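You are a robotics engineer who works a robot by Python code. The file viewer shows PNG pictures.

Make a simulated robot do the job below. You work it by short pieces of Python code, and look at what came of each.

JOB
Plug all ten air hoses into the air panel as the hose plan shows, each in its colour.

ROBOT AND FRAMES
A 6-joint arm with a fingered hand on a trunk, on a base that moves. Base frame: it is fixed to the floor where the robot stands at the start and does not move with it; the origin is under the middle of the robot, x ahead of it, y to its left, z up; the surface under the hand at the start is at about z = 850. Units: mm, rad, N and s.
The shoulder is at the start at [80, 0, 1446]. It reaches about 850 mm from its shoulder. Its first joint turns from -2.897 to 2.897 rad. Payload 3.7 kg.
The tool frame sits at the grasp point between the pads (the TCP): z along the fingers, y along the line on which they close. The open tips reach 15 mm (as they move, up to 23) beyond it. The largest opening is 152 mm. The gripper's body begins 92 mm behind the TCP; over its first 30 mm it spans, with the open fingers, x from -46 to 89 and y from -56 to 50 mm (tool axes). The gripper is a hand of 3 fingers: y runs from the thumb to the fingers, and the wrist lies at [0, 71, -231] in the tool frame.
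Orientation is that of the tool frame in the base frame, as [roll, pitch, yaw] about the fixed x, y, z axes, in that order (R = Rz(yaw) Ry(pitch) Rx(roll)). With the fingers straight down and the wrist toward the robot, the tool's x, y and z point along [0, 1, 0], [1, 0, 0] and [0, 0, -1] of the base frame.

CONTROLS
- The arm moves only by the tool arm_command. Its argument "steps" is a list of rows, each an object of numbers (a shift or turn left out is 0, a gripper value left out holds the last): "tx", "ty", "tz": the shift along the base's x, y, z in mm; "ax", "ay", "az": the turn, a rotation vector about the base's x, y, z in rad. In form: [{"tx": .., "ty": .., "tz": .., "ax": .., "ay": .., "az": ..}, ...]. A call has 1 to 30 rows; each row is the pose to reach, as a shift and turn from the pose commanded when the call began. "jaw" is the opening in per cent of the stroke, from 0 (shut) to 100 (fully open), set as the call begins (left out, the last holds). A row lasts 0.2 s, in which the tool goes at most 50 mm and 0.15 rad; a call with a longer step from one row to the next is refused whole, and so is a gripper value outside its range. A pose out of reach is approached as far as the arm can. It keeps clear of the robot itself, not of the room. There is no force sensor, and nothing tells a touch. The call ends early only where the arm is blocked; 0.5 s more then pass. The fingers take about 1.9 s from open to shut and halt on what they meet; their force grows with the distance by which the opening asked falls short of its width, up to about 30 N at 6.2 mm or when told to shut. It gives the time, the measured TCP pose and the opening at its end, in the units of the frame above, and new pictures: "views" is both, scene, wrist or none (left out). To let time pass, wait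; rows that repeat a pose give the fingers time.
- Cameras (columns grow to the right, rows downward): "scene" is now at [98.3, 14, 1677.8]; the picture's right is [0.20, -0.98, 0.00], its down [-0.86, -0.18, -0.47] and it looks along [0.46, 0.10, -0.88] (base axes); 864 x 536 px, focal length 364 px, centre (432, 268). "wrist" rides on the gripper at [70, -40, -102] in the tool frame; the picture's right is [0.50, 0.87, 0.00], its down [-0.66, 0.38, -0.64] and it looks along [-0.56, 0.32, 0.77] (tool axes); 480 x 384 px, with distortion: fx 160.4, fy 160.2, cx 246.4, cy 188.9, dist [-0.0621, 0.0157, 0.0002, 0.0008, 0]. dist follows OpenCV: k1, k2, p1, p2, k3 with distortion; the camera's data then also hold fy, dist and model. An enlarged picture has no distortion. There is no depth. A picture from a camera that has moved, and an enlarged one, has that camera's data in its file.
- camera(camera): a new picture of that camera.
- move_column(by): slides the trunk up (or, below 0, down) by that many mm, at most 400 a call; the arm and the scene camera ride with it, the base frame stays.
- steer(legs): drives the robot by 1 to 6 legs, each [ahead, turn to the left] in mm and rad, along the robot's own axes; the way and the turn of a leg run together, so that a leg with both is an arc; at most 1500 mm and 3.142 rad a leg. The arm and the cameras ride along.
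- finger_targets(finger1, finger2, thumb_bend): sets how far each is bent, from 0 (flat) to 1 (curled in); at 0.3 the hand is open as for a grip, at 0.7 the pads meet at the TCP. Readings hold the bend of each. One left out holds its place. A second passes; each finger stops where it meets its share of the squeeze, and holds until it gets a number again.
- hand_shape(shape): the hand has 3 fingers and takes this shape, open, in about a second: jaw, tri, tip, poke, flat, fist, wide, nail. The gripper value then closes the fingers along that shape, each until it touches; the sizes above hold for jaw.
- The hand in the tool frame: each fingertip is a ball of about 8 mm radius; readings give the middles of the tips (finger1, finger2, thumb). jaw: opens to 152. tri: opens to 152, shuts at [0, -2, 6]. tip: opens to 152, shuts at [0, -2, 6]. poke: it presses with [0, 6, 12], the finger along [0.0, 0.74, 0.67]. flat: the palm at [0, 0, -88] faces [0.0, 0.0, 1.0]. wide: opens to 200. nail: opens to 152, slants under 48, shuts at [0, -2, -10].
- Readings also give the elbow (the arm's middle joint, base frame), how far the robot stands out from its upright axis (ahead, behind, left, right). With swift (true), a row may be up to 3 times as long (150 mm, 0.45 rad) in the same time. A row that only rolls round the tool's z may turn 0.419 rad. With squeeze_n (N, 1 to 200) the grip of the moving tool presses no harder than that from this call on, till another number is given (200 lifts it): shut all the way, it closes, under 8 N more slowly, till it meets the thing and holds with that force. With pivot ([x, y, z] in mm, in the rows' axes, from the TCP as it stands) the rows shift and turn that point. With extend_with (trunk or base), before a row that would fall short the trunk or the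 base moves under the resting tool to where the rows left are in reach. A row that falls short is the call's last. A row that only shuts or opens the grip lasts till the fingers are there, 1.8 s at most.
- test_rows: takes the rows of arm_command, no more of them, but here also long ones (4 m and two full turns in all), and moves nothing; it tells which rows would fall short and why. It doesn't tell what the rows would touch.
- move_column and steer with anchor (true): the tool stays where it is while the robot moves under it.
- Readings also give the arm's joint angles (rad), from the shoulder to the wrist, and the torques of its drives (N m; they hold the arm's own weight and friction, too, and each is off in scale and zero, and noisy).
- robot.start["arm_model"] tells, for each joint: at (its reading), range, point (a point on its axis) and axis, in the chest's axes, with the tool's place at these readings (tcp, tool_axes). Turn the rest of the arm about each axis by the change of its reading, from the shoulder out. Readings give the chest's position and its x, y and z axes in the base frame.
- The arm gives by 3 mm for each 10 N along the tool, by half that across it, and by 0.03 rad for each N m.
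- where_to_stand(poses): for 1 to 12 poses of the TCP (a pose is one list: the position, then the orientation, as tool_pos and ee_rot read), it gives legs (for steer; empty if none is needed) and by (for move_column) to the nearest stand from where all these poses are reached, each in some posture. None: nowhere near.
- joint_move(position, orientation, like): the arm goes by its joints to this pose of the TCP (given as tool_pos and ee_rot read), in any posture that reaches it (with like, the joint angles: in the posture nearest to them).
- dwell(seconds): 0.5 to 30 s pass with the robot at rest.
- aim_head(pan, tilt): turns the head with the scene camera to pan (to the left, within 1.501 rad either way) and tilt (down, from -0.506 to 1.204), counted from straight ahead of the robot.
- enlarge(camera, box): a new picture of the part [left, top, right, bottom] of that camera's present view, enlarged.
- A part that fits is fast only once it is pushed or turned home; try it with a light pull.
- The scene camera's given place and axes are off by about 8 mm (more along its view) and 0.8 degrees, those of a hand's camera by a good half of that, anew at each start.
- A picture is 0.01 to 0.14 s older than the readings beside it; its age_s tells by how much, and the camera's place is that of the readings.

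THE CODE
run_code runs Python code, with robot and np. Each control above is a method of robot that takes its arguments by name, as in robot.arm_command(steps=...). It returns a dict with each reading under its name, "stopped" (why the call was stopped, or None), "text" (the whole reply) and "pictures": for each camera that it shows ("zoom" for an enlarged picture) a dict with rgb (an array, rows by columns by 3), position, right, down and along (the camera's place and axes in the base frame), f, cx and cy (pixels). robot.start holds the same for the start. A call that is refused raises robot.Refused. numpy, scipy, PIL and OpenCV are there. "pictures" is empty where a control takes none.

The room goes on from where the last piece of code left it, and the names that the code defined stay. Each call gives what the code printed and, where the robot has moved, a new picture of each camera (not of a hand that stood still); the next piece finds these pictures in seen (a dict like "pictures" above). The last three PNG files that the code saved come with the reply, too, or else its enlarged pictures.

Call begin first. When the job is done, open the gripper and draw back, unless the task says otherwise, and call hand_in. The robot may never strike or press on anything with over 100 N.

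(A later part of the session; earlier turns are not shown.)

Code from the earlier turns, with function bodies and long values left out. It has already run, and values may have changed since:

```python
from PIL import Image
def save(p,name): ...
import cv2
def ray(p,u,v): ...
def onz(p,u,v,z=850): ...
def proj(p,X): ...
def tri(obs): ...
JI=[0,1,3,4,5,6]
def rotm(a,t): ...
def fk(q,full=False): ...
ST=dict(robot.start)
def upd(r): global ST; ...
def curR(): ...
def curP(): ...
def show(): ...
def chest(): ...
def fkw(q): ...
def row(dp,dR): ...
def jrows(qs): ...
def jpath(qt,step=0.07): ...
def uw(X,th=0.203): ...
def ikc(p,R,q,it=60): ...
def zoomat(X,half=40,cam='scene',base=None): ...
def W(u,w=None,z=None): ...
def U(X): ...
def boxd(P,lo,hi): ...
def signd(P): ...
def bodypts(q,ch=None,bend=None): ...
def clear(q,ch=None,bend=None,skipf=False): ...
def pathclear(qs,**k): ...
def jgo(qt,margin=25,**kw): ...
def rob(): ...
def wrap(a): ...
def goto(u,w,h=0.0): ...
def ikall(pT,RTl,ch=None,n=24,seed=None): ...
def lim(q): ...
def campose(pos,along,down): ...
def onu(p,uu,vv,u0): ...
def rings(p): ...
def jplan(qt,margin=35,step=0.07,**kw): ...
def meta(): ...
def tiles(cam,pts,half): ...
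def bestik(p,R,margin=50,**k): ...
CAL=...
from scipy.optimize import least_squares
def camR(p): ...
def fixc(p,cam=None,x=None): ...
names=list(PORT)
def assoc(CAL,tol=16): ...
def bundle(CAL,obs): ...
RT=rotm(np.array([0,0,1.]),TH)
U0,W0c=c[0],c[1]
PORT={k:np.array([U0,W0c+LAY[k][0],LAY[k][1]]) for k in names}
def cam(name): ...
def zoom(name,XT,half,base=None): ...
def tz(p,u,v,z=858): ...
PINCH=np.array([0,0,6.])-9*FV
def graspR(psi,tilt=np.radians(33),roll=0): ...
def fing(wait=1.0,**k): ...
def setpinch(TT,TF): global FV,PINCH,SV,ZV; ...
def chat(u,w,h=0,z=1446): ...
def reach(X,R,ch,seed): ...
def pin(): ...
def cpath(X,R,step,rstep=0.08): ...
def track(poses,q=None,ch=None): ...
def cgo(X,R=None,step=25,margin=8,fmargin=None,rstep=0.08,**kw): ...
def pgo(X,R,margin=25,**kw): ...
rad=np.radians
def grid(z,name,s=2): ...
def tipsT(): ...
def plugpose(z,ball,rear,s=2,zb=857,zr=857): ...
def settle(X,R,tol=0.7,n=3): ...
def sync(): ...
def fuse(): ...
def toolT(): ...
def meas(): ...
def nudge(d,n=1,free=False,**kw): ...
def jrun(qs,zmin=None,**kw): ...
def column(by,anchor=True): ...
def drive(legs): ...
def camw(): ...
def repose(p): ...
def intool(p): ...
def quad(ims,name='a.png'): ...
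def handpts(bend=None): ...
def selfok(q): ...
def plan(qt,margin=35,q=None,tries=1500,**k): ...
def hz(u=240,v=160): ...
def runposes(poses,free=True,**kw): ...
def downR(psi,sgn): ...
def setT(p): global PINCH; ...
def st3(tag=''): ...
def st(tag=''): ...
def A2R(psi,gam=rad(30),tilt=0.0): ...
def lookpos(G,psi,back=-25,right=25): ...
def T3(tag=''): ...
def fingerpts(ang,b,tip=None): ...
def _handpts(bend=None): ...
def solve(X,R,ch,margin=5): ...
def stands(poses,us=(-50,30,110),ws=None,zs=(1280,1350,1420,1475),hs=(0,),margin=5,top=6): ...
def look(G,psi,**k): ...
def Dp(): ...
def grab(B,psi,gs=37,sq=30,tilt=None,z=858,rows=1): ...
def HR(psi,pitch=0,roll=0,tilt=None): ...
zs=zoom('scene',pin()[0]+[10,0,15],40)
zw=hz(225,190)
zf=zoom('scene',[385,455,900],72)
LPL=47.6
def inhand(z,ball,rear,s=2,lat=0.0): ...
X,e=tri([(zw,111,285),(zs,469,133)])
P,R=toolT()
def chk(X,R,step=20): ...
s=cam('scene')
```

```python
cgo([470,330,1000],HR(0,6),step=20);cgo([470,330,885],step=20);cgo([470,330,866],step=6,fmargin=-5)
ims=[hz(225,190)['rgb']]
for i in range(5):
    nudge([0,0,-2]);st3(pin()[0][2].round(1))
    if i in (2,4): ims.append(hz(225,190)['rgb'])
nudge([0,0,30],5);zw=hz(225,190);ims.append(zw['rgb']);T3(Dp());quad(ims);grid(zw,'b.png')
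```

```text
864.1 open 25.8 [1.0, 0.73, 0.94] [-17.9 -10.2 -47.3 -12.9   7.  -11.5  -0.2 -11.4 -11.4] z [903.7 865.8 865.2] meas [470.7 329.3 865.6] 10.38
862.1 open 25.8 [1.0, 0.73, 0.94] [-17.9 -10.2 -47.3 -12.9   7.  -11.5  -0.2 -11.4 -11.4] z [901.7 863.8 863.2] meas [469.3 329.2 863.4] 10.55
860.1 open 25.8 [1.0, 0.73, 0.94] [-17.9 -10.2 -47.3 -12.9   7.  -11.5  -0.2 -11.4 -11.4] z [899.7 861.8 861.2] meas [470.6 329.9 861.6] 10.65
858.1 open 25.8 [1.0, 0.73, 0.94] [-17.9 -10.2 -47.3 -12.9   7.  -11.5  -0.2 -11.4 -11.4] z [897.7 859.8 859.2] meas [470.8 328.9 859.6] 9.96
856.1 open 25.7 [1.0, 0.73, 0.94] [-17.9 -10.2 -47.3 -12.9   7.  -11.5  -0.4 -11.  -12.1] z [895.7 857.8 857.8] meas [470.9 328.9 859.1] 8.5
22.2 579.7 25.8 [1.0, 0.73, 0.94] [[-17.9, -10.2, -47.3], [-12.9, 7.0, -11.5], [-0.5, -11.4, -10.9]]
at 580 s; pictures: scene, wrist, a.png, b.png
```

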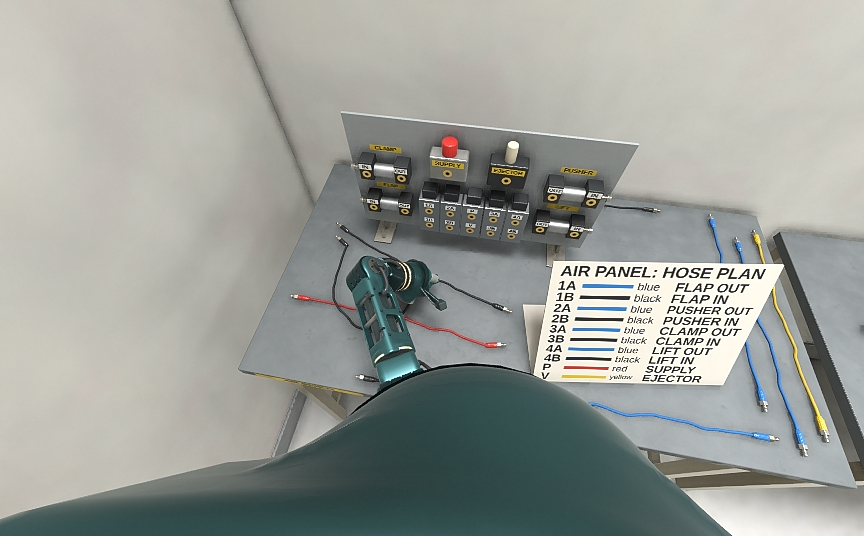

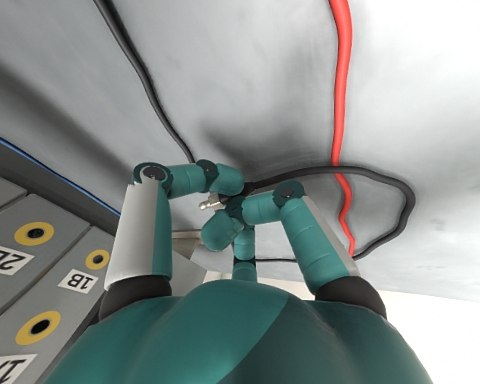

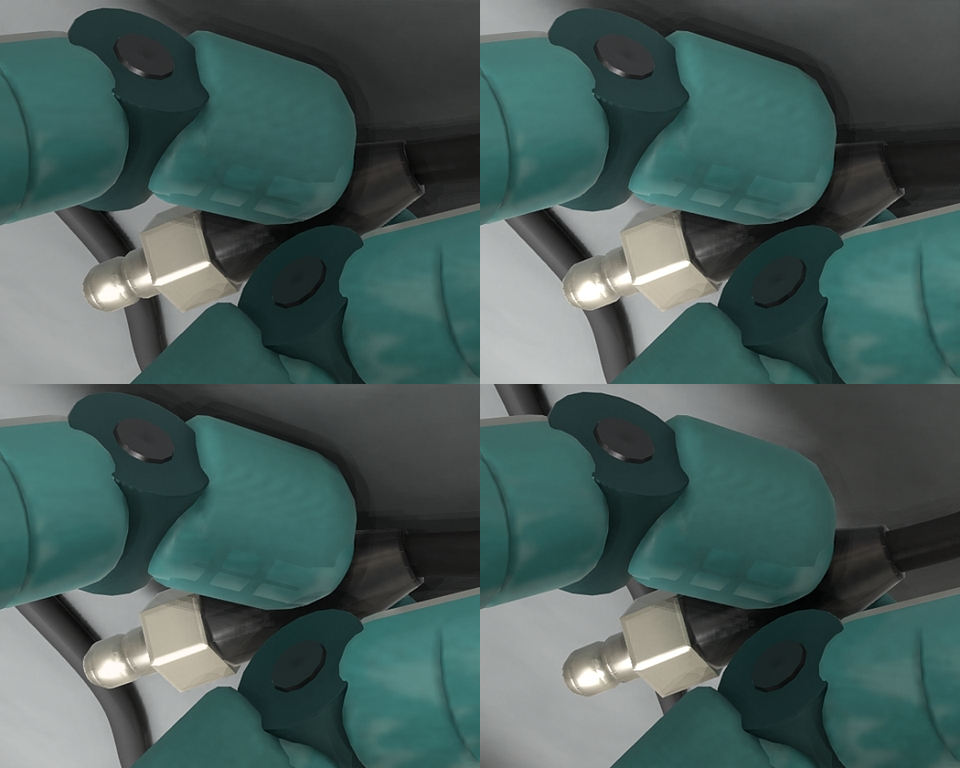

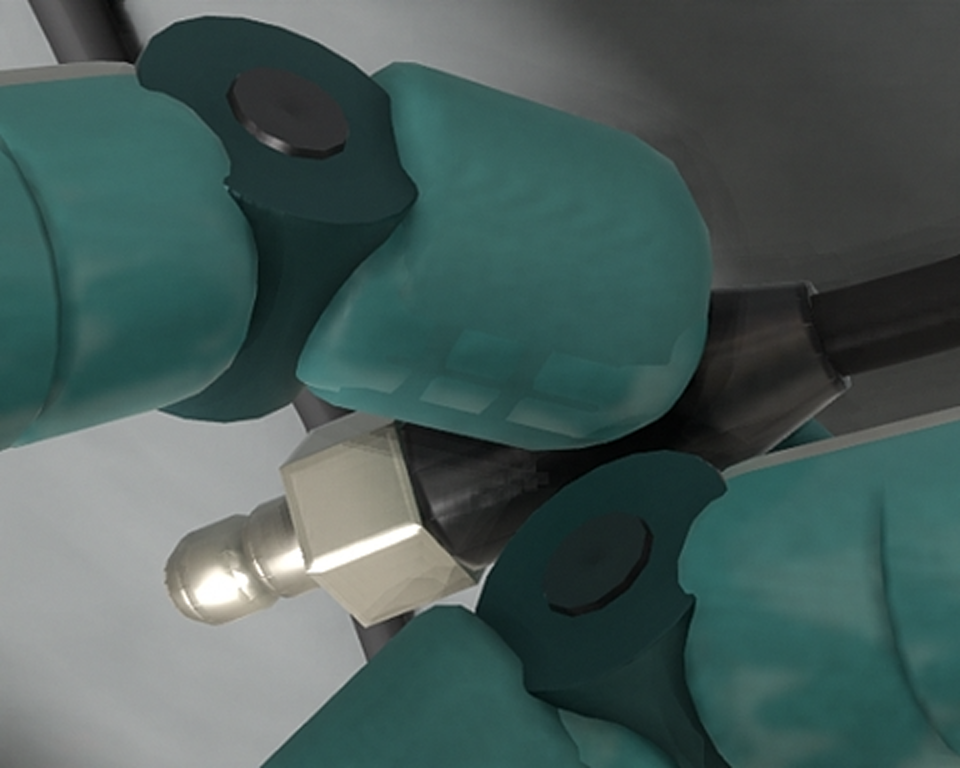

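```python
Bh,ah=inhand(zw,(220,568),(831,331))
w=intool(cam('wrist'))
for uv in ((153,173),(205,167)):
    o,dd=ray(w,*uv);print(o+dd*(10.5-o[0])/dd[0])
def insR(ah,lean=4,roll=0,yaw=0):
    gam=np.arctan2(-ah[1],-ah[0]);return rotm(np.array([1.,0,0]),rad(roll))@A2R(rad(yaw),gam,rad(lean))
def ballgo(X,R,**k):
    return cgo(np.array(X,float)+R@(PINCH-Bh),R,**k)
def ballpos(): P,R=toolT();return P+R@Bh
Ri=insR(ah,4);port='1B'
ballgo(PORT[port]+[-70,0,0],Ri,margin=0);ballgo(PORT[port]+[-25,0,0],Ri,step=10,margin=0);show()
zw=hz(212,195);grid(zw,'a.png')
zq=robot.enlarge(camera='wrist',box=[90,110,290,270])['pictures']['zoom'];zq=repose(zq);im=zq['rgb'].copy()
for n in names:
    uv=proj(zq,W(PORT[n]));cv2.circle(im,(int(uv[0]),int(uv[1])),2,(255,0,0),-1)
Image.fromarray(im).resize((960,768)).save('b.png')
```

```text
ball [-34.5 -22.   -9.5] yaw 35.7 tilt -4.4 pinch behind ball 33.9 off [-0.3 -0.1  4.3]
[ 10.5   -56.854 -42.747]
[ 10.5   -35.166 -20.189]
{'time': 582.4, 'tool_pos': [483.9, 416.1, 941.7], 'ee_rot': [-3.1, 0.056, -2.324], 'opening': 25.8, 'bend': [1.0, 0.73, 0.94], 'joint angles': [-0.389, 0.709, 0.0, 0.864, -0.719, -1.374, -1.712], 'robot x, y, heading': [-86.9, 167.8, 0.19], 'chest position': [-88.9, 166.8, 1440.0], 'stopped': None}
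at 583 s; pictures: scene, wrist, a.png, b.png
```

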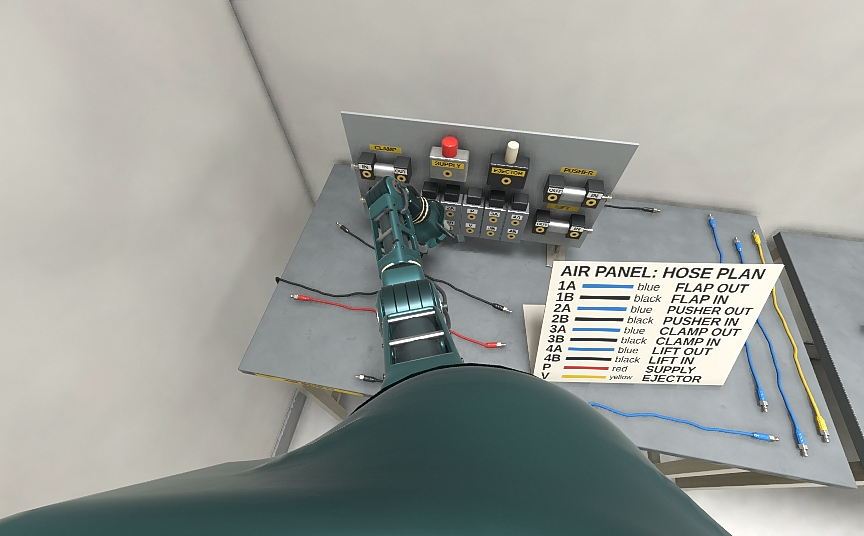

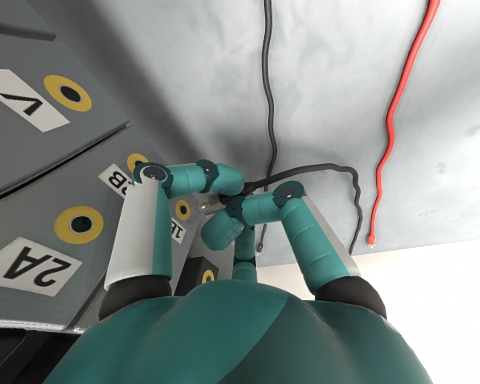

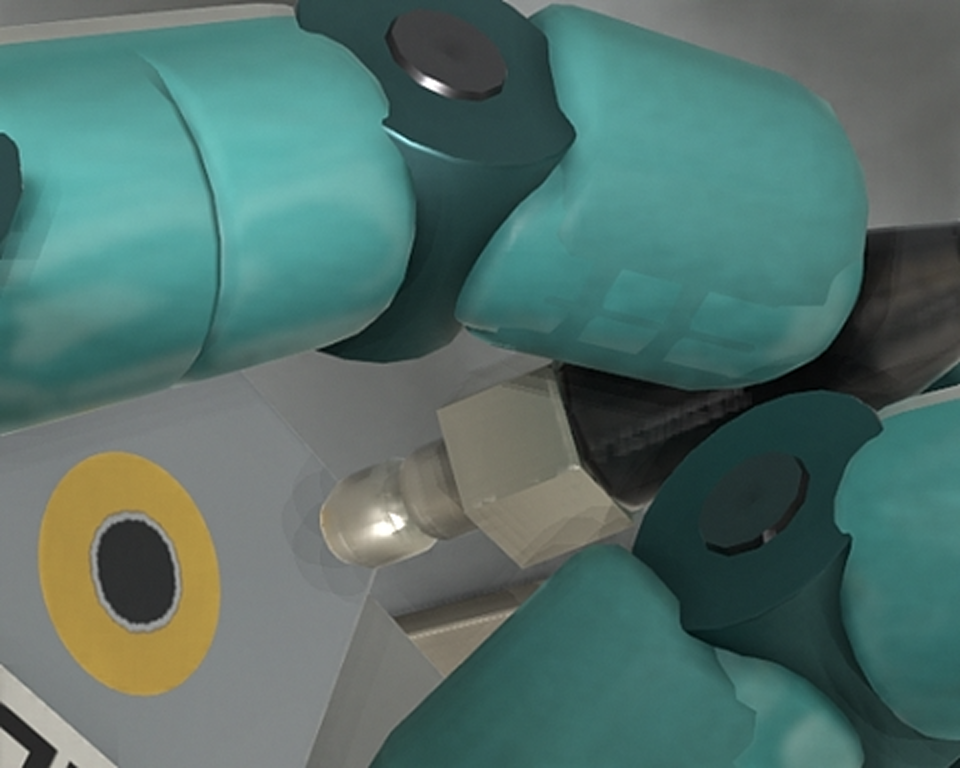

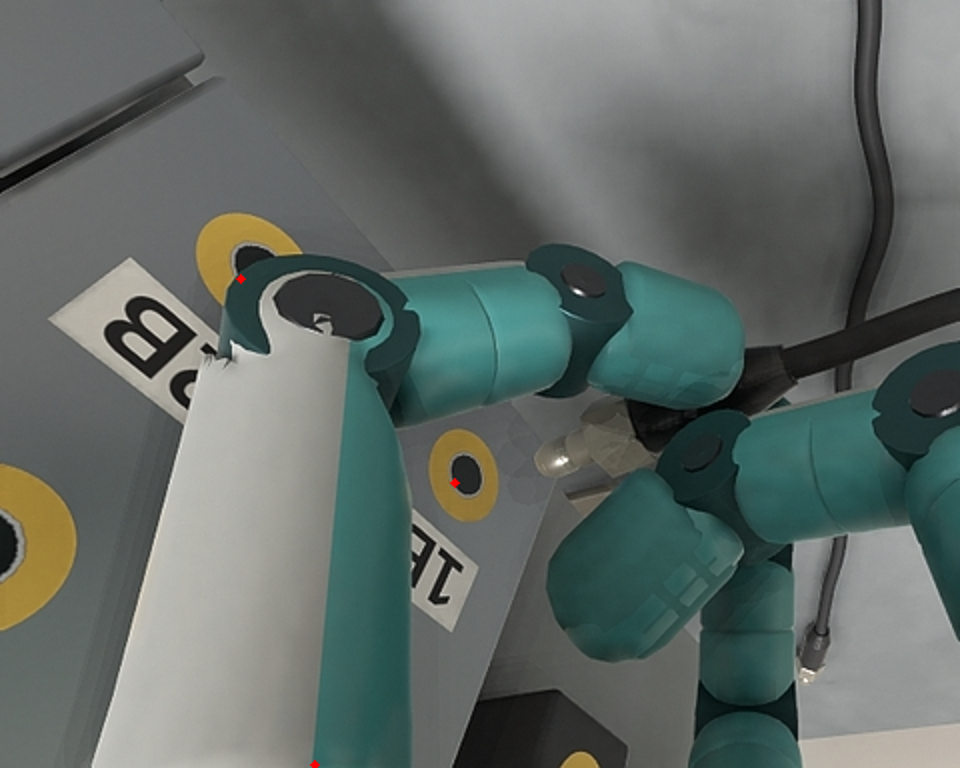

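```python
def ringedge(z,X,rad_mm):
    # sub-pixel outer edge of a ring near table point X, occluded parts dropped
    im=cv2.GaussianBlur(z['rgb'],(0,0),0.7).astype(np.float32);yl=(im[...,0]+im[...,1])/2-im[...,2];teal=im[...,1]-im[...,0]
    out=[];rs=np.linspace(rad_mm-4.5,rad_mm+5,58)
    for a in np.linspace(0,2*np.pi,72,endpoint=False):
        P=np.array([X+[0,r*np.cos(a),r*np.sin(a)] for r in rs])@RT.T-z['position'];c=P@camR(z)
        uv=np.c_[z['cx']+z['f']*c[:,0]/c[:,2],z['cy']+z['f']*c[:,1]/c[:,2]]
        if uv.min()<2 or uv[:,0].max()>im.shape[1]-2 or uv[:,1].max()>im.shape[0]-2: continue
        m=(uv-0.5).astype(np.float32);y=cv2.remap(yl,m[:,:1],m[:,1:],cv2.INTER_LINEAR).ravel();t=cv2.remap(teal,m[:,:1],m[:,1:],cv2.INTER_LINEAR).ravel()
        hi=np.percentile(y,92);lo=np.median(y[-6:])
        if hi-lo<30 or lo>0.35*hi or t[-10:].max()>14: continue
        th=(hi+lo)/2;i=np.where(y>th)[0][-1]
        if i>=len(y)-3: continue
        s=(y[i]-th)/(y[i]-y[i+1]);out.append(uv[i]+(uv[i+1]-uv[i])*s)
    return np.array(out)
def onplane(z,uv,u0):
    d=(z['along']+np.outer((uv[:,0]-z['cx'])/z['f'],z['right'])+np.outer((uv[:,1]-z['cy'])/z['f'],z['down']))@RT;o=U(z['position'])
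    return o+d*((u0-o[0])/d[:,:1])
rr=[]
for i,j,u_,v_,_ in assoc(CAL,6):
    z=fixc(CAL[i]);X=PORT[names[j]];e=ringedge(z,X,11)
    if len(e)>60:
        p=onplane(z,e,U0)[:,1:];c=p.mean(0);s=least_squares(lambda x:np.linalg.norm(p-x[:2],axis=1)-x[2],[c[0],c[1],11],loss='soft_l1',f_scale=0.2);rr.append((z['cam']=='wrist',s.x[2]))
rr=np.array(rr);print(len(rr),np.percentile(rr[rr[:,0]==1,1],[10,50,90]),np.percentile(rr[rr[:,0]==0,1],[10,50,90]))
RR=np.median(rr[:,1])
def portfix(z,X):
    X=np.array(X,float)
    cand=[onplane(z,np.array([r[:2]]),X[0])[0] for r in rings(z)];cand=[c for c in cand if np.linalg.norm(c-X)<14]
    if cand: X=cand[0]
    for it in range(3):
        e=ringedge(z,X,RR)
        if len(e)<20: print('few edge points',len(e));return None
        s=least_squares(lambda x:np.linalg.norm(onplane(z,e,x[0])[:,1:]-x[1:],axis=1)-RR,X,loss='cauchy',f_scale=0.15);X=s.x
    print('ring',X.round(1),len(e),np.abs(s.fun).mean().round(2));return X
print(RR,PORT[port]);Xp=portfix(zw,PORT[port]);print(ballpos())
z2=repose(zoom('wrist',PORT['2A'],40));portfix(z2,PORT['2A']);print(PORT['2A'])
z2=repose(zoom('wrist',PORT['V'],40));portfix(z2,PORT['V']);print(PORT['V'])
```

```text
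102 [9.48  9.544 9.65 ] [9.482 9.498 9.599]
9.53825753553998 [618.936 319.832 953.6  ]
ring [618.5 321.1 951.8] 49 0.01
[593.993 319.683 953.652]
ring [ 618.4  268.5 1004.1] 64 0.01
[ 618.936  267.832 1006.7  ]
ring [618.  216.5 950.7] 68 0.01
[618.936 215.832 953.6  ]
at 584 s; pictures: 678_zoom.png, 680_zoom.png
```

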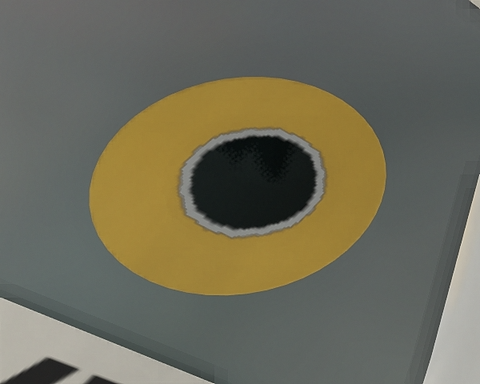

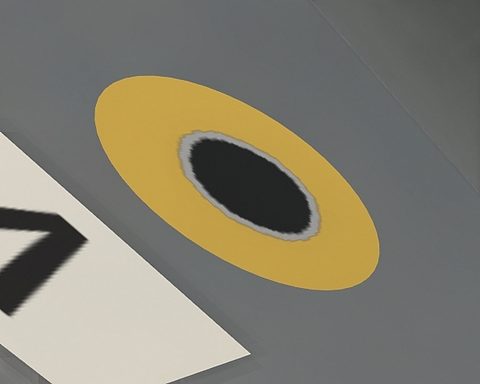

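```python
RR=9.5
Xp=portfix(zw,PORT[port])
ballgo(Xp+[-9,0,0],Ri,step=5,margin=-15,fmargin=-25,free=False)
zw=hz(212,195);Xp=portfix(zw,Xp);ballgo(Xp+[-7,0,0],Ri,step=5,margin=-15,fmargin=-25,free=False)
ims=[hz(212,195)['rgb']]
for i in range(5):
    nudge([2,0,0]);z=hz(212,195);X=portfix(z,Xp);ims.append(z['rgb'])
    print('cmd ball',(ballpos()-Xp).round(1),'lag',None if X is None else (X-Xp).round(1),ST['joint torques'],ST['fingertips'][1:])
    if X is not None and np.linalg.norm(X-Xp)>4: break
quad(ims)
```

```text
ring [618.  320.8 952.1] 49 0.01
ring [618.4 320.9 952.7] 59 0.09
ring [618.4 320.2 953.9] 54 0.09
cmd ball [-5.  0.  0.] lag [-0.  -0.8  1.2] [-0.57, 14.74, -0.25, 7.55, -0.75, -0.22, -0.08] [[-12.9, 7.0, -11.5], [-0.5, -11.4, -10.9]]
ring [618.4 321.  953.2] 48 0.07
cmd ball [-3.  0.  0.] lag [0.  0.1 0.5] [-0.32, 15.64, 0.0, 6.66, -0.72, -0.09, 0.05] [[-12.9, 7.0, -11.5], [-0.5, -11.4, -10.9]]
ring [619.2 320.9 952.8] 48 0.1
cmd ball [-1.  0.  0.] lag [ 0.8 -0.   0.1] [-0.51, 16.78, -0.31, 7.53, -1.01, 0.53, 0.15] [[-12.9, 7.0, -11.5], [-0.5, -11.4, -10.9]]
ring [620.5 321.1 953.3] 44 0.09
cmd ball [1. 0. 0.] lag [2.1 0.1 0.6] [0.27, 17.95, -0.21, 7.54, -1.05, 0.98, 0.31] [[-12.9, 7.0, -11.5], [-0.5, -11.4, -10.9]]
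few edge points 13
cmd ball [3. 0. 0.] lag None [0.17, 18.85, -0.41, 8.74, -1.31, 1.6, 0.52] [[-12.9, 7.0, -11.5], [-0.5, -11.4, -10.9]]
at 588 s; pictures: scene, wrist, a.png
```

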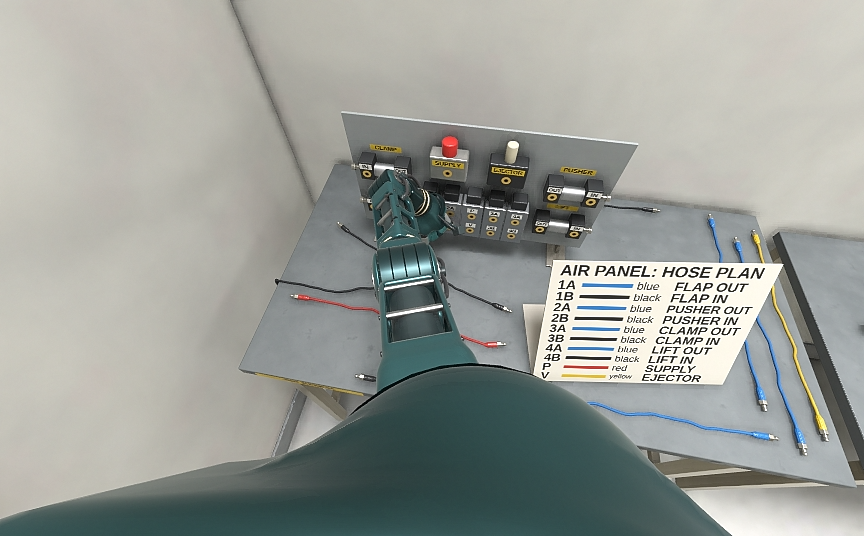

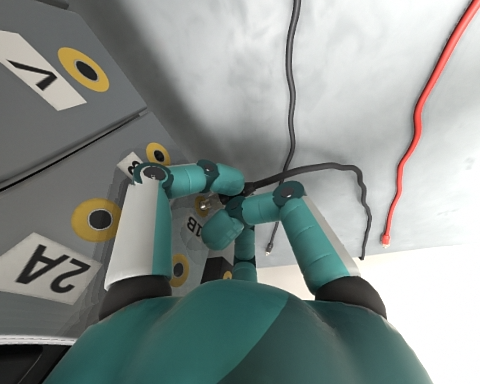

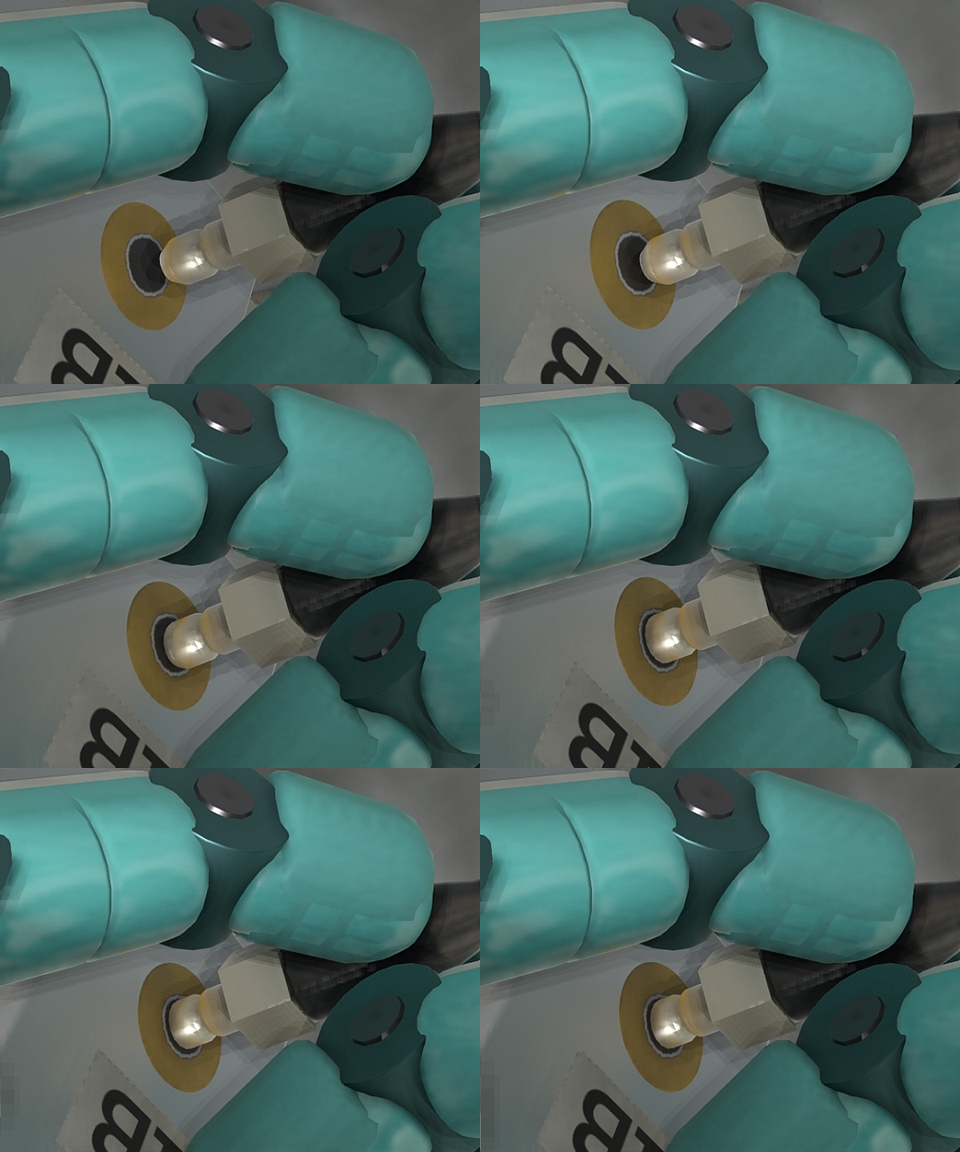

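```python
q=np.array(ST['joint angles']);p,R,pts,axs=fk(q,True);c,C=chest();F=C.T@W([1,0,0])
for n,x in (('ball',Bh),('thumb knuckle',[0,-57,-43]),('f2 knuckle',[-49,28,-43]),('palm',[-36,-21,-115]),('f1 tip',[-25,-14,-47])):
    X=p+R@np.array(x,float);print(n,(np.cross(axs,X-pts)@F/1000*8).round(2))
def tq(n=6):
    return np.mean([upd(robot.dwell(seconds=0.5))['joint torques'] for i in range(n)],0)[JI]
t1=tq();nudge([-8,0,0],4);nudge([1,0,0]);t0=tq();print(t1-t0)
```

```text
ball [ 1.11  3.64  2.21 -0.7   1.38  0.57]
thumb knuckle [ 0.73  3.39  1.96 -0.67  1.48  0.15]
f2 knuckle [ 1.51  3.4   1.97 -0.53  0.95  0.72]
palm [ 1.13  2.85  1.42 -0.39  0.84  0.14]
f1 tip [ 1.12  3.37  1.94 -0.59  1.19  0.42]
[ 0.583  4.238  2.768 -0.542  1.79   0.517]
at 597 s; pictures: scene, wrist
```

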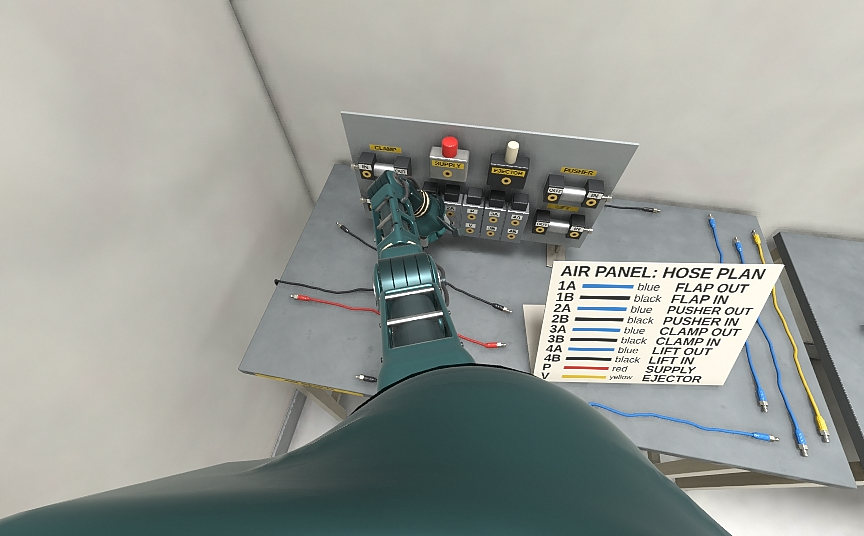

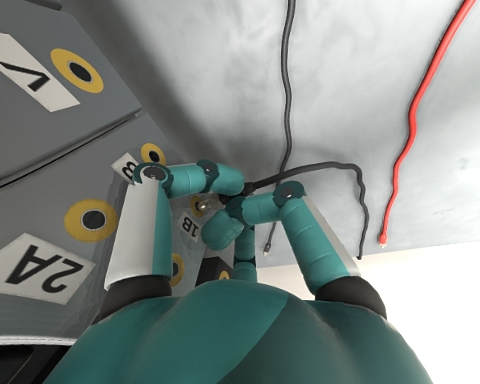

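```python
nudge([-30,0,0],4)
cgo([470,330,900],A2R(0,rad(33),0),step=20,margin=0,fmargin=-5);cgo([470,330,861],step=8,fmargin=-8)
upd(robot.arm_command(steps=[{}]*3,jaw=18,squeeze_n=5));nudge([0,0,45],4,free=True)
upd(robot.arm_command(steps=[{}]*3,jaw=14,squeeze_n=200));fing(finger1=1.0,wait=1);T3(Dp())
TP=0
za=look(np.array([470,330,857.]),0)
```

```text
34.0 607.9 27.8 [1.0, 0.71, 0.56] [[-19.2, -11.3, -46.7], [-16.4, 9.8, -9.9], [0.4, -19.8, -10.5]]
at 609 s; pictures: scene, wrist, a.png
```

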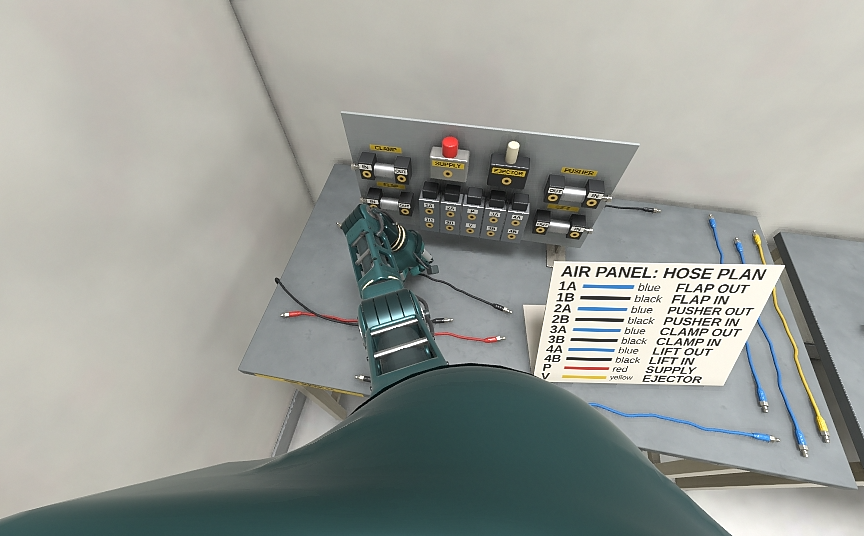

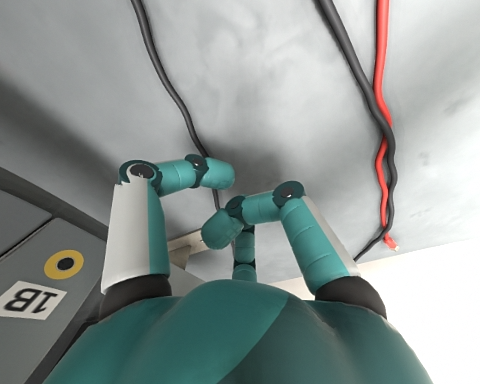

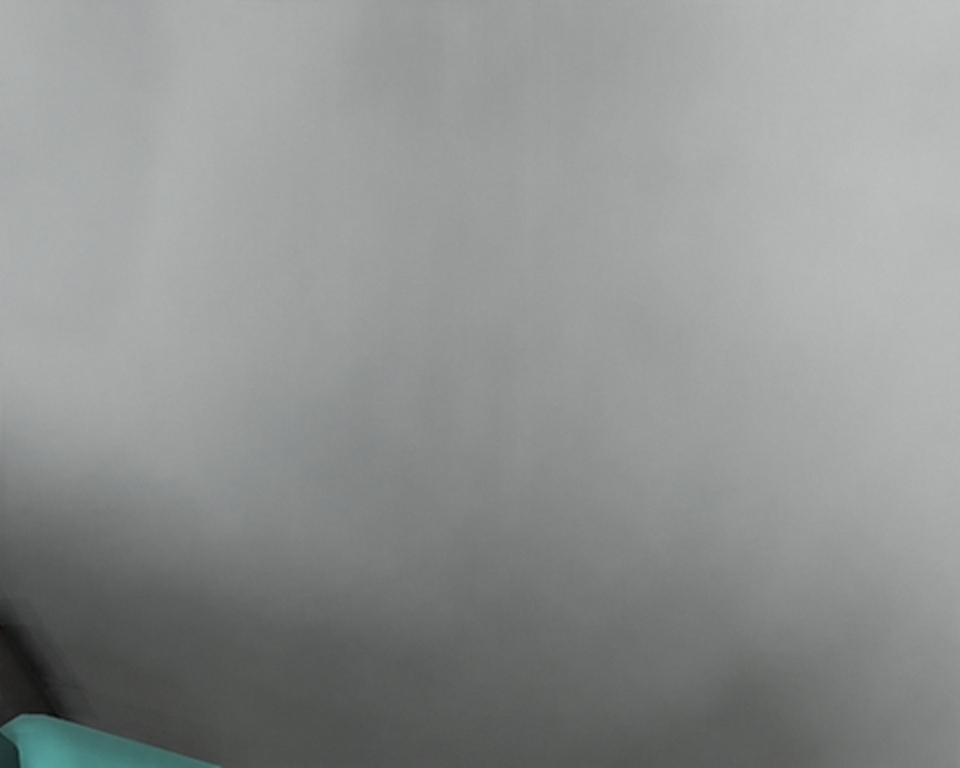

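```python
def aside():
    jplan(np.array([0.9,0.9,0,1.8,-0.6,-1.2,-1.9]))
nudge([-20,0,100],4,free=True);aside()
upd(robot.aim_head(pan=0.3,tilt=1.05));s=cam('scene')
zs=zoom('scene',[400,400,857],170,base=s);save(zs,'a.png')
```

```text
at 619 s; pictures: scene, wrist, a.png
```

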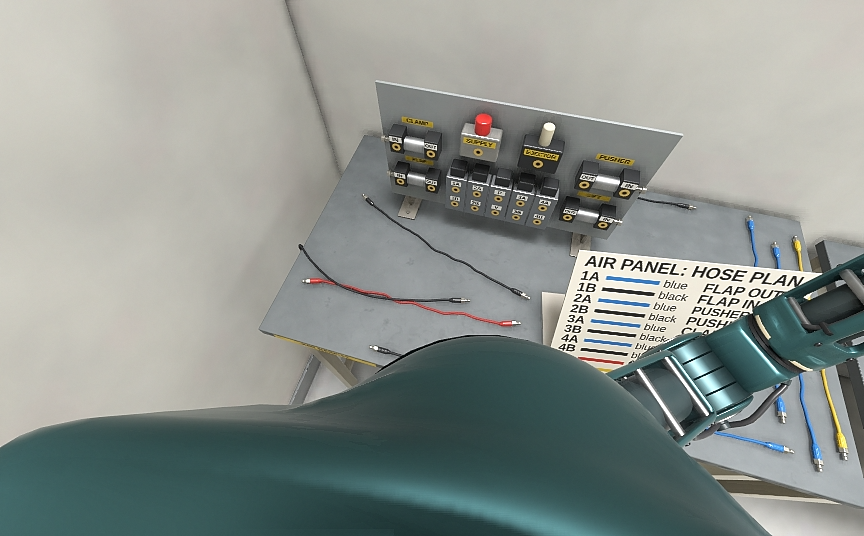

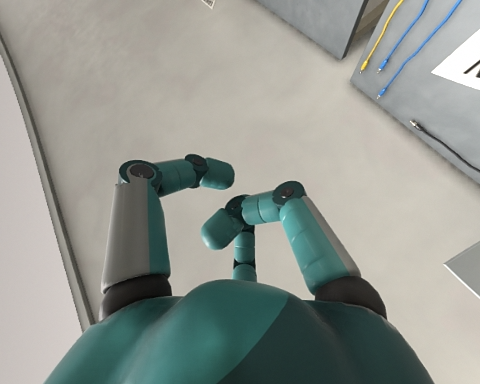

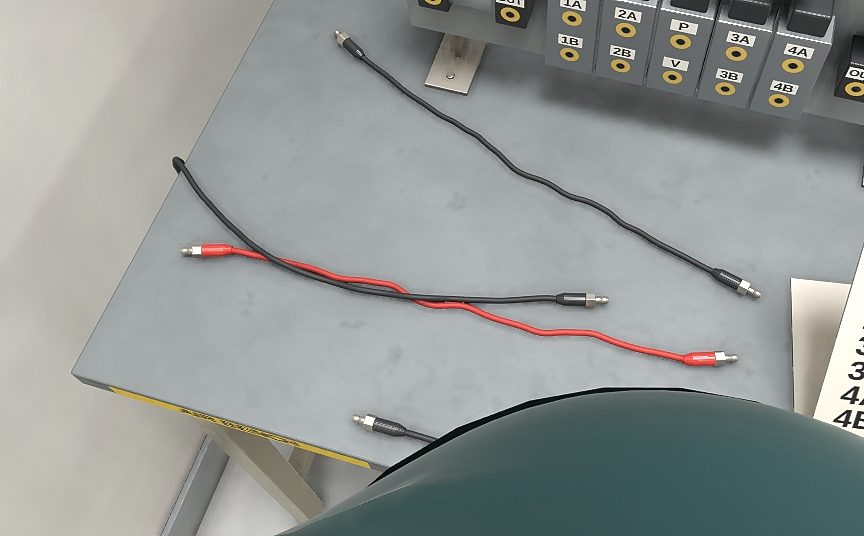

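```python
Bq=tz(zs,602,300,857);Rq=tz(zs,556,298,857);dd=Bq-Rq;psi=np.arctan2(dd[1],dd[0]);print(Bq,np.degrees(psi))
d=dd/np.linalg.norm(dd);G=Bq-52*d;R=A2R(psi,rad(30),0)
o=stands([(G,R),(lookpos(G,psi,-45,-25),R)],us=(-120,-50,20),ws=(250,330),hs=(0,0.6),zs=(1350,1420,1475))
```

```text
[412.298 230.406 857.   ] -76.88749571340325
(0.23, -50, 330, 0.6, 1475, array([ 0.69,  0.52,  0.  ,  0.71, -0.51, -1.72, -0.79]))
(0.19, -120, 330, 0, 1420, array([-0.01,  0.71,  0.  ,  0.58, -0.46, -1.82, -0.73]))
(0.14, -120, 250, 0, 1420, array([-0.17,  0.78,  0.  ,  0.42, -0.37, -1.8 , -0.55]))
(0.12, -50, 250, 0.6, 1475, array([ 0.51,  0.52,  0.  ,  0.71, -0.42, -1.8 , -0.63]))
(0.11, -50, 330, 0, 1475, array([-0.01,  0.44,  0.  ,  0.85, -0.46, -1.83, -0.73]))
(0.06, 20, 330, 0.6, 1475, array([ 0.71,  0.23,  0.  ,  1.19, -0.54, -1.88, -0.9 ]))
at 619 s; pictures: none, as the robot has not moved
```

```python
def simlegs(legs,r0=None):
    u,w,h=rob() if r0 is None else r0;out=[]
    for a,t in legs:
        n=max(1,int(max(abs(a)/40,abs(t)/0.08)))
        for i in range(n):
            h+=t/n/2;u+=a/n*np.cos(h);w+=a/n*np.sin(h);h+=t/n/2;out.append((u,w,h))
    return out
LEGS=[(264,637),(272,-590),(272,-700)]
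def drivecheck(legs,margin=40):
    q=np.array(ST['joint angles']);z=ST['chest position'][2];worst=(1e9,)
    for u,w,h in simlegs(legs):
        worst=min(worst,clear(q,chat(u,w,h,z))+(round(u),round(w)))
        assert min(np.hypot(u-a,w-b) for a,b in LEGS)>365 and w<450,('base near leg/wall',u,w)
        assert u+130*abs(np.sin(h))-35*np.cos(h)<185,('column near table',u,w,h)
    assert worst[0]>margin,worst
def shift(u,w,h=0.0,ang=0.7,margin=40):
    r0=rob();dw=w-r0[1];legs=[]
    if abs(dw)>12:
        a=np.arctan2(dw,u-r0[0])
        if u>r0[0] and abs(a)<=ang: legs=[[0,a-r0[2]],[np.hypot(dw,u-r0[0]),0],[0,h-a]]
        else:
            a=-np.sign(dw)*ang;L=abs(dw)/np.sin(ang);u1=r0[0]-L*np.cos(ang)
            legs=[[0,a-r0[2]],[-L,0],[0,-a],[u-u1,0],[0,h]]
    else: legs=[[0,-r0[2]],[u-r0[0],0],[0,h]]
    legs=[l for l in legs if abs(l[0])>4 or abs(l[1])>0.015]
    if not legs: return
    drivecheck(legs,margin);r=drive(legs);print('rob',rob().round(2))
shift(-95,305)
R=A2R(psi,rad(30),0)
za=look(Bq-40*d,psi);show()
```

```text
rob [-100.54  306.15   -0.01]
cart: ('unreachable', array([ 404.,   85., 1070.]), array([ 0.2 ,  0.5 ,  0.  ,  1.66, -1.03, -2.01, -1.49]), np.float64(1.3383031905053264))
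{'time': 634.6, 'tool_pos': [375.7, 331.8, 894.7], 'ee_rot': [-3.141, 0.002, 2.517], 'opening': 27.8, 'bend': [1.0, 0.71, 0.56], 'joint angles': [-0.002, 0.733, 0.0, 0.642, -0.485, -1.885, -0.789], 'robot x, y, heading': [-157.1, 281.3, 0.186], 'chest position': [-156.8, 281.3, 1440.5], 'stopped': None}
at 635 s; pictures: scene, wrist, a.png
```

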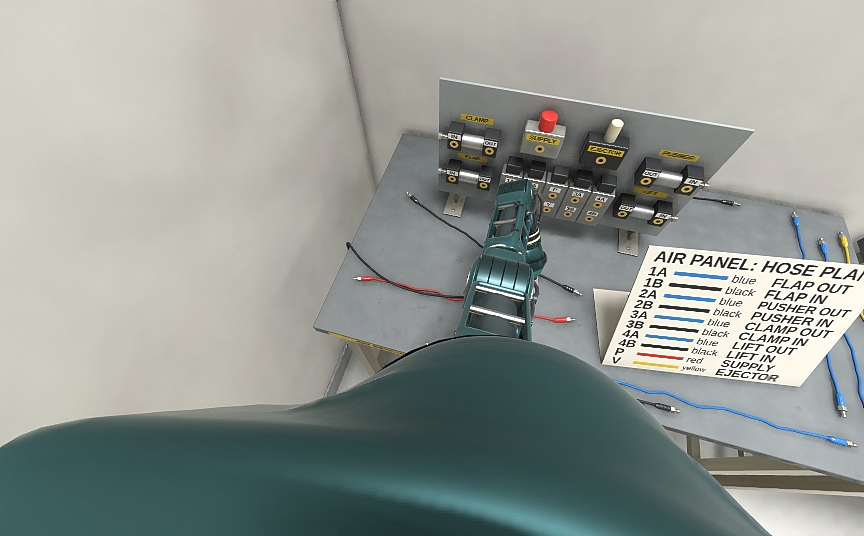

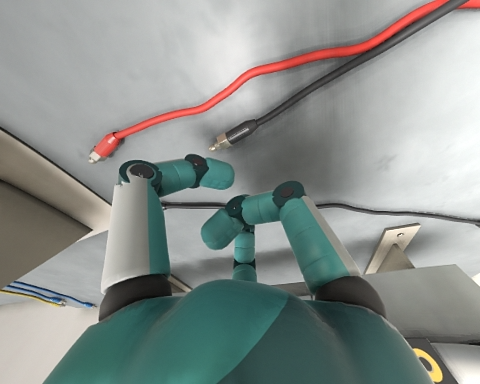

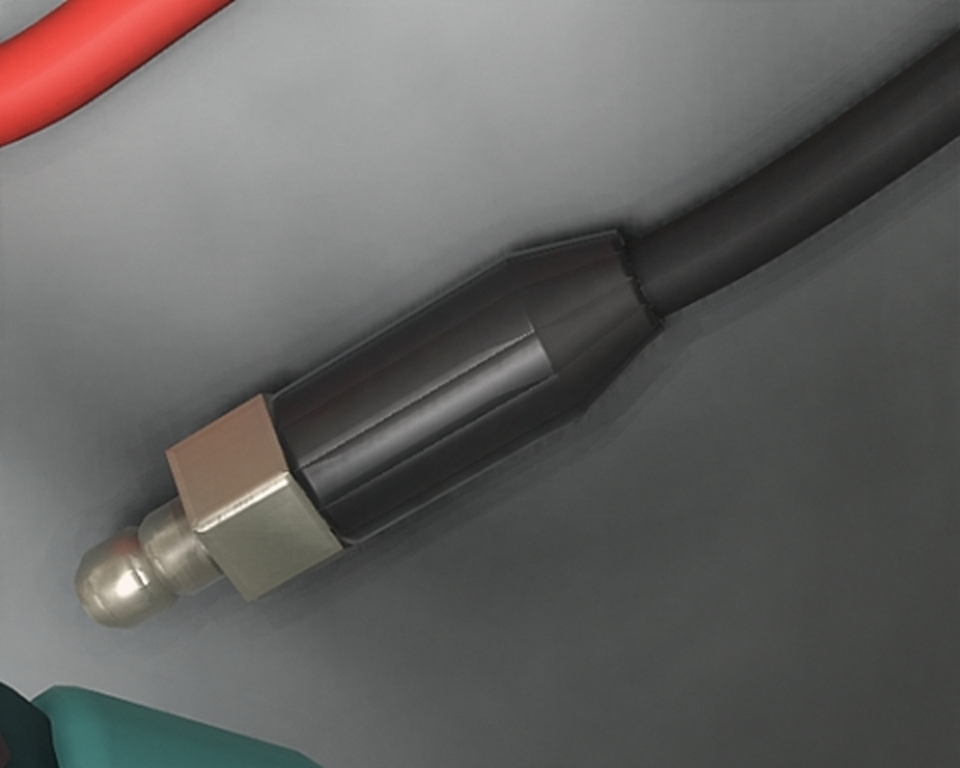

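```python
B,psi=plugpose(za,(126,577),(642,277))
upd(robot.arm_command(steps=[{}]*3,jaw=11,squeeze_n=200));fing(finger1=1.0,wait=1);T3(Dp())
ims=grab(B,psi,gs=46,sq=15,tilt=0)
nudge([0,0,40],4);zw=hz(218,192);ims.append(zw['rgb']);T3(Dp());quad(ims);grid(zw,'b.png')
```

```text
ball [412.2 226.1 857. ] len 47.8 psi -76.3
29.4 638.1 27.5 [1.0, 0.71, 0.57] [[-18.5, -10.9, -47.6], [-14.5, 8.5, -9.4], [-0.3, -17.2, -10.0]]
21.2 641.5 2.1 [0.84, 0.73, 0.6] [[-7.9, -4.7, -19.6], [-11.0, 5.8, -10.2], [0.4, -12.1, -10.3]]
19.4 643.3 1.8 [0.86, 0.74, 0.92] [[-11.0, -6.5, -21.7], [-10.0, 5.9, -11.2], [0.1, -10.6, -9.7]]
18.9 645.0 26.4 [1.0, 0.74, 0.92] [[-19.3, -10.6, -47.0], [-10.0, 5.9, -11.2], [-0.2, -10.3, -11.7]]
Traceback (most recent call last):
  File "code92", line 4, in <module>
    nudge([0,0,40],4);zw=hz(218,192);ims.append(zw['rgb']);T3(Dp());quad(ims);grid(zw,'b.png')
    ~~~~~^^^^^^^^^^^^
  File "code44", line 20, in nudge
    p,R=toolT();return runposes([(p+np.array(d,float)*(i+1)/n,R) for i in range(n)],free=free,**kw)
                       ~~~~~~~~^^^^^^^^^^^^^^^^^^^^^^^^^^^^^^^^^^^^^^^^^^^^^^^^^^^^^^^^^^^^^^^^^^^^
  File "code57", line 2, in runposes
    track(poses)
    ~~~~~^^^^^^^
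  File "code30", line 14, in track
    assert e<1.0,('unreachable',p.round(),q2.round(2),e)
           ^^^^^
AssertionError: ('unreachable', array([400., 278., 892.]), array([-0.05,  0.56,  0.  ,  0.96, -0.49, -2.01, -0.83]), np.float64(9.946775180946686))
at 645 s; pictures: scene, wrist, 743_zoom.png, 746_zoom.png, 750_zoom.png
```

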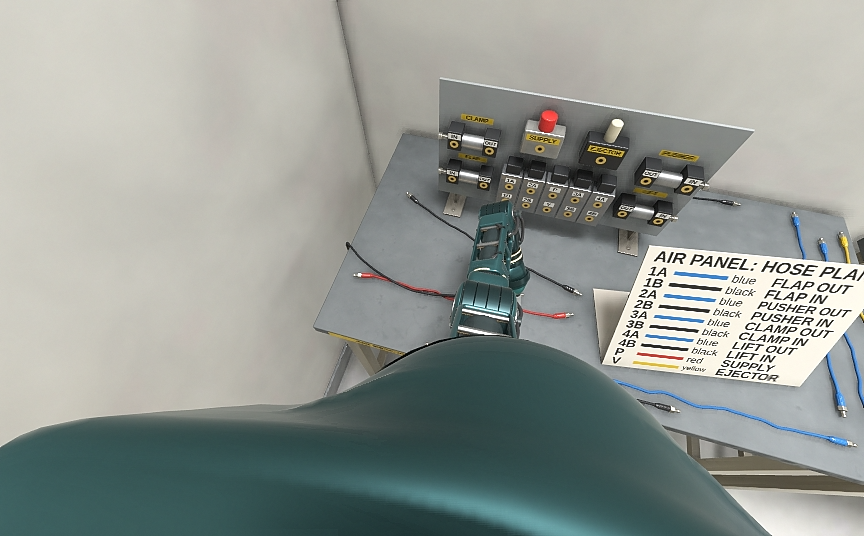

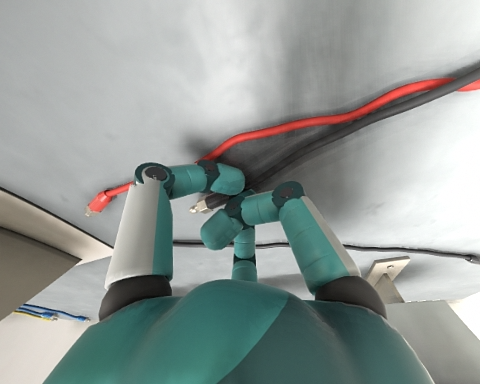

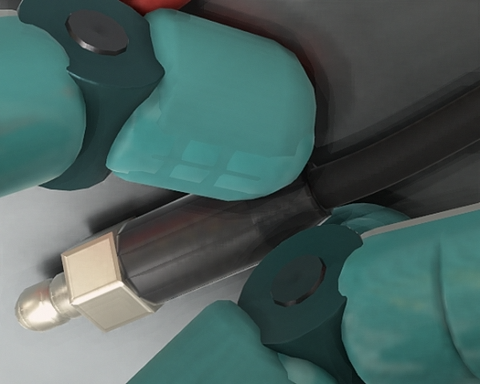

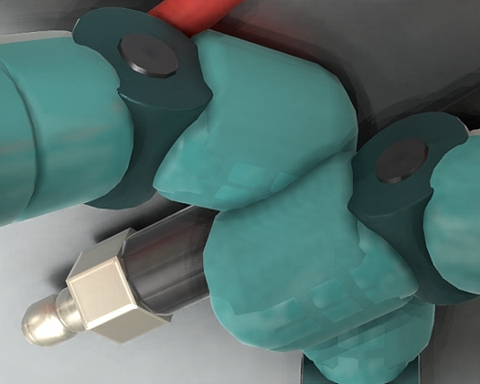

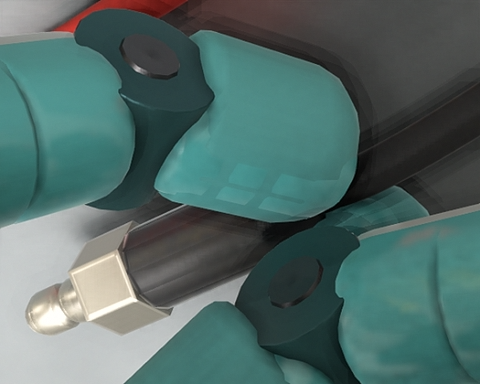

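```python
cgo([420,270,900],HR(-55),step=8,rstep=0.05,fmargin=0)
cgo([480,260,960],HR(-20,5),step=12,rstep=0.06)
cgo([520,300,960],HR(0,3),step=12,rstep=0.06)
zw=hz(218,192);T3(Dp());grid(zw,'b.png')
```

```text
18.9 651.5 26.4 [1.0, 0.74, 0.92] [[-19.3, -10.6, -47.0], [-10.0, 5.9, -11.2], [-0.2, -10.3, -11.7]]
at 651 s; pictures: scene, wrist, b.png
```

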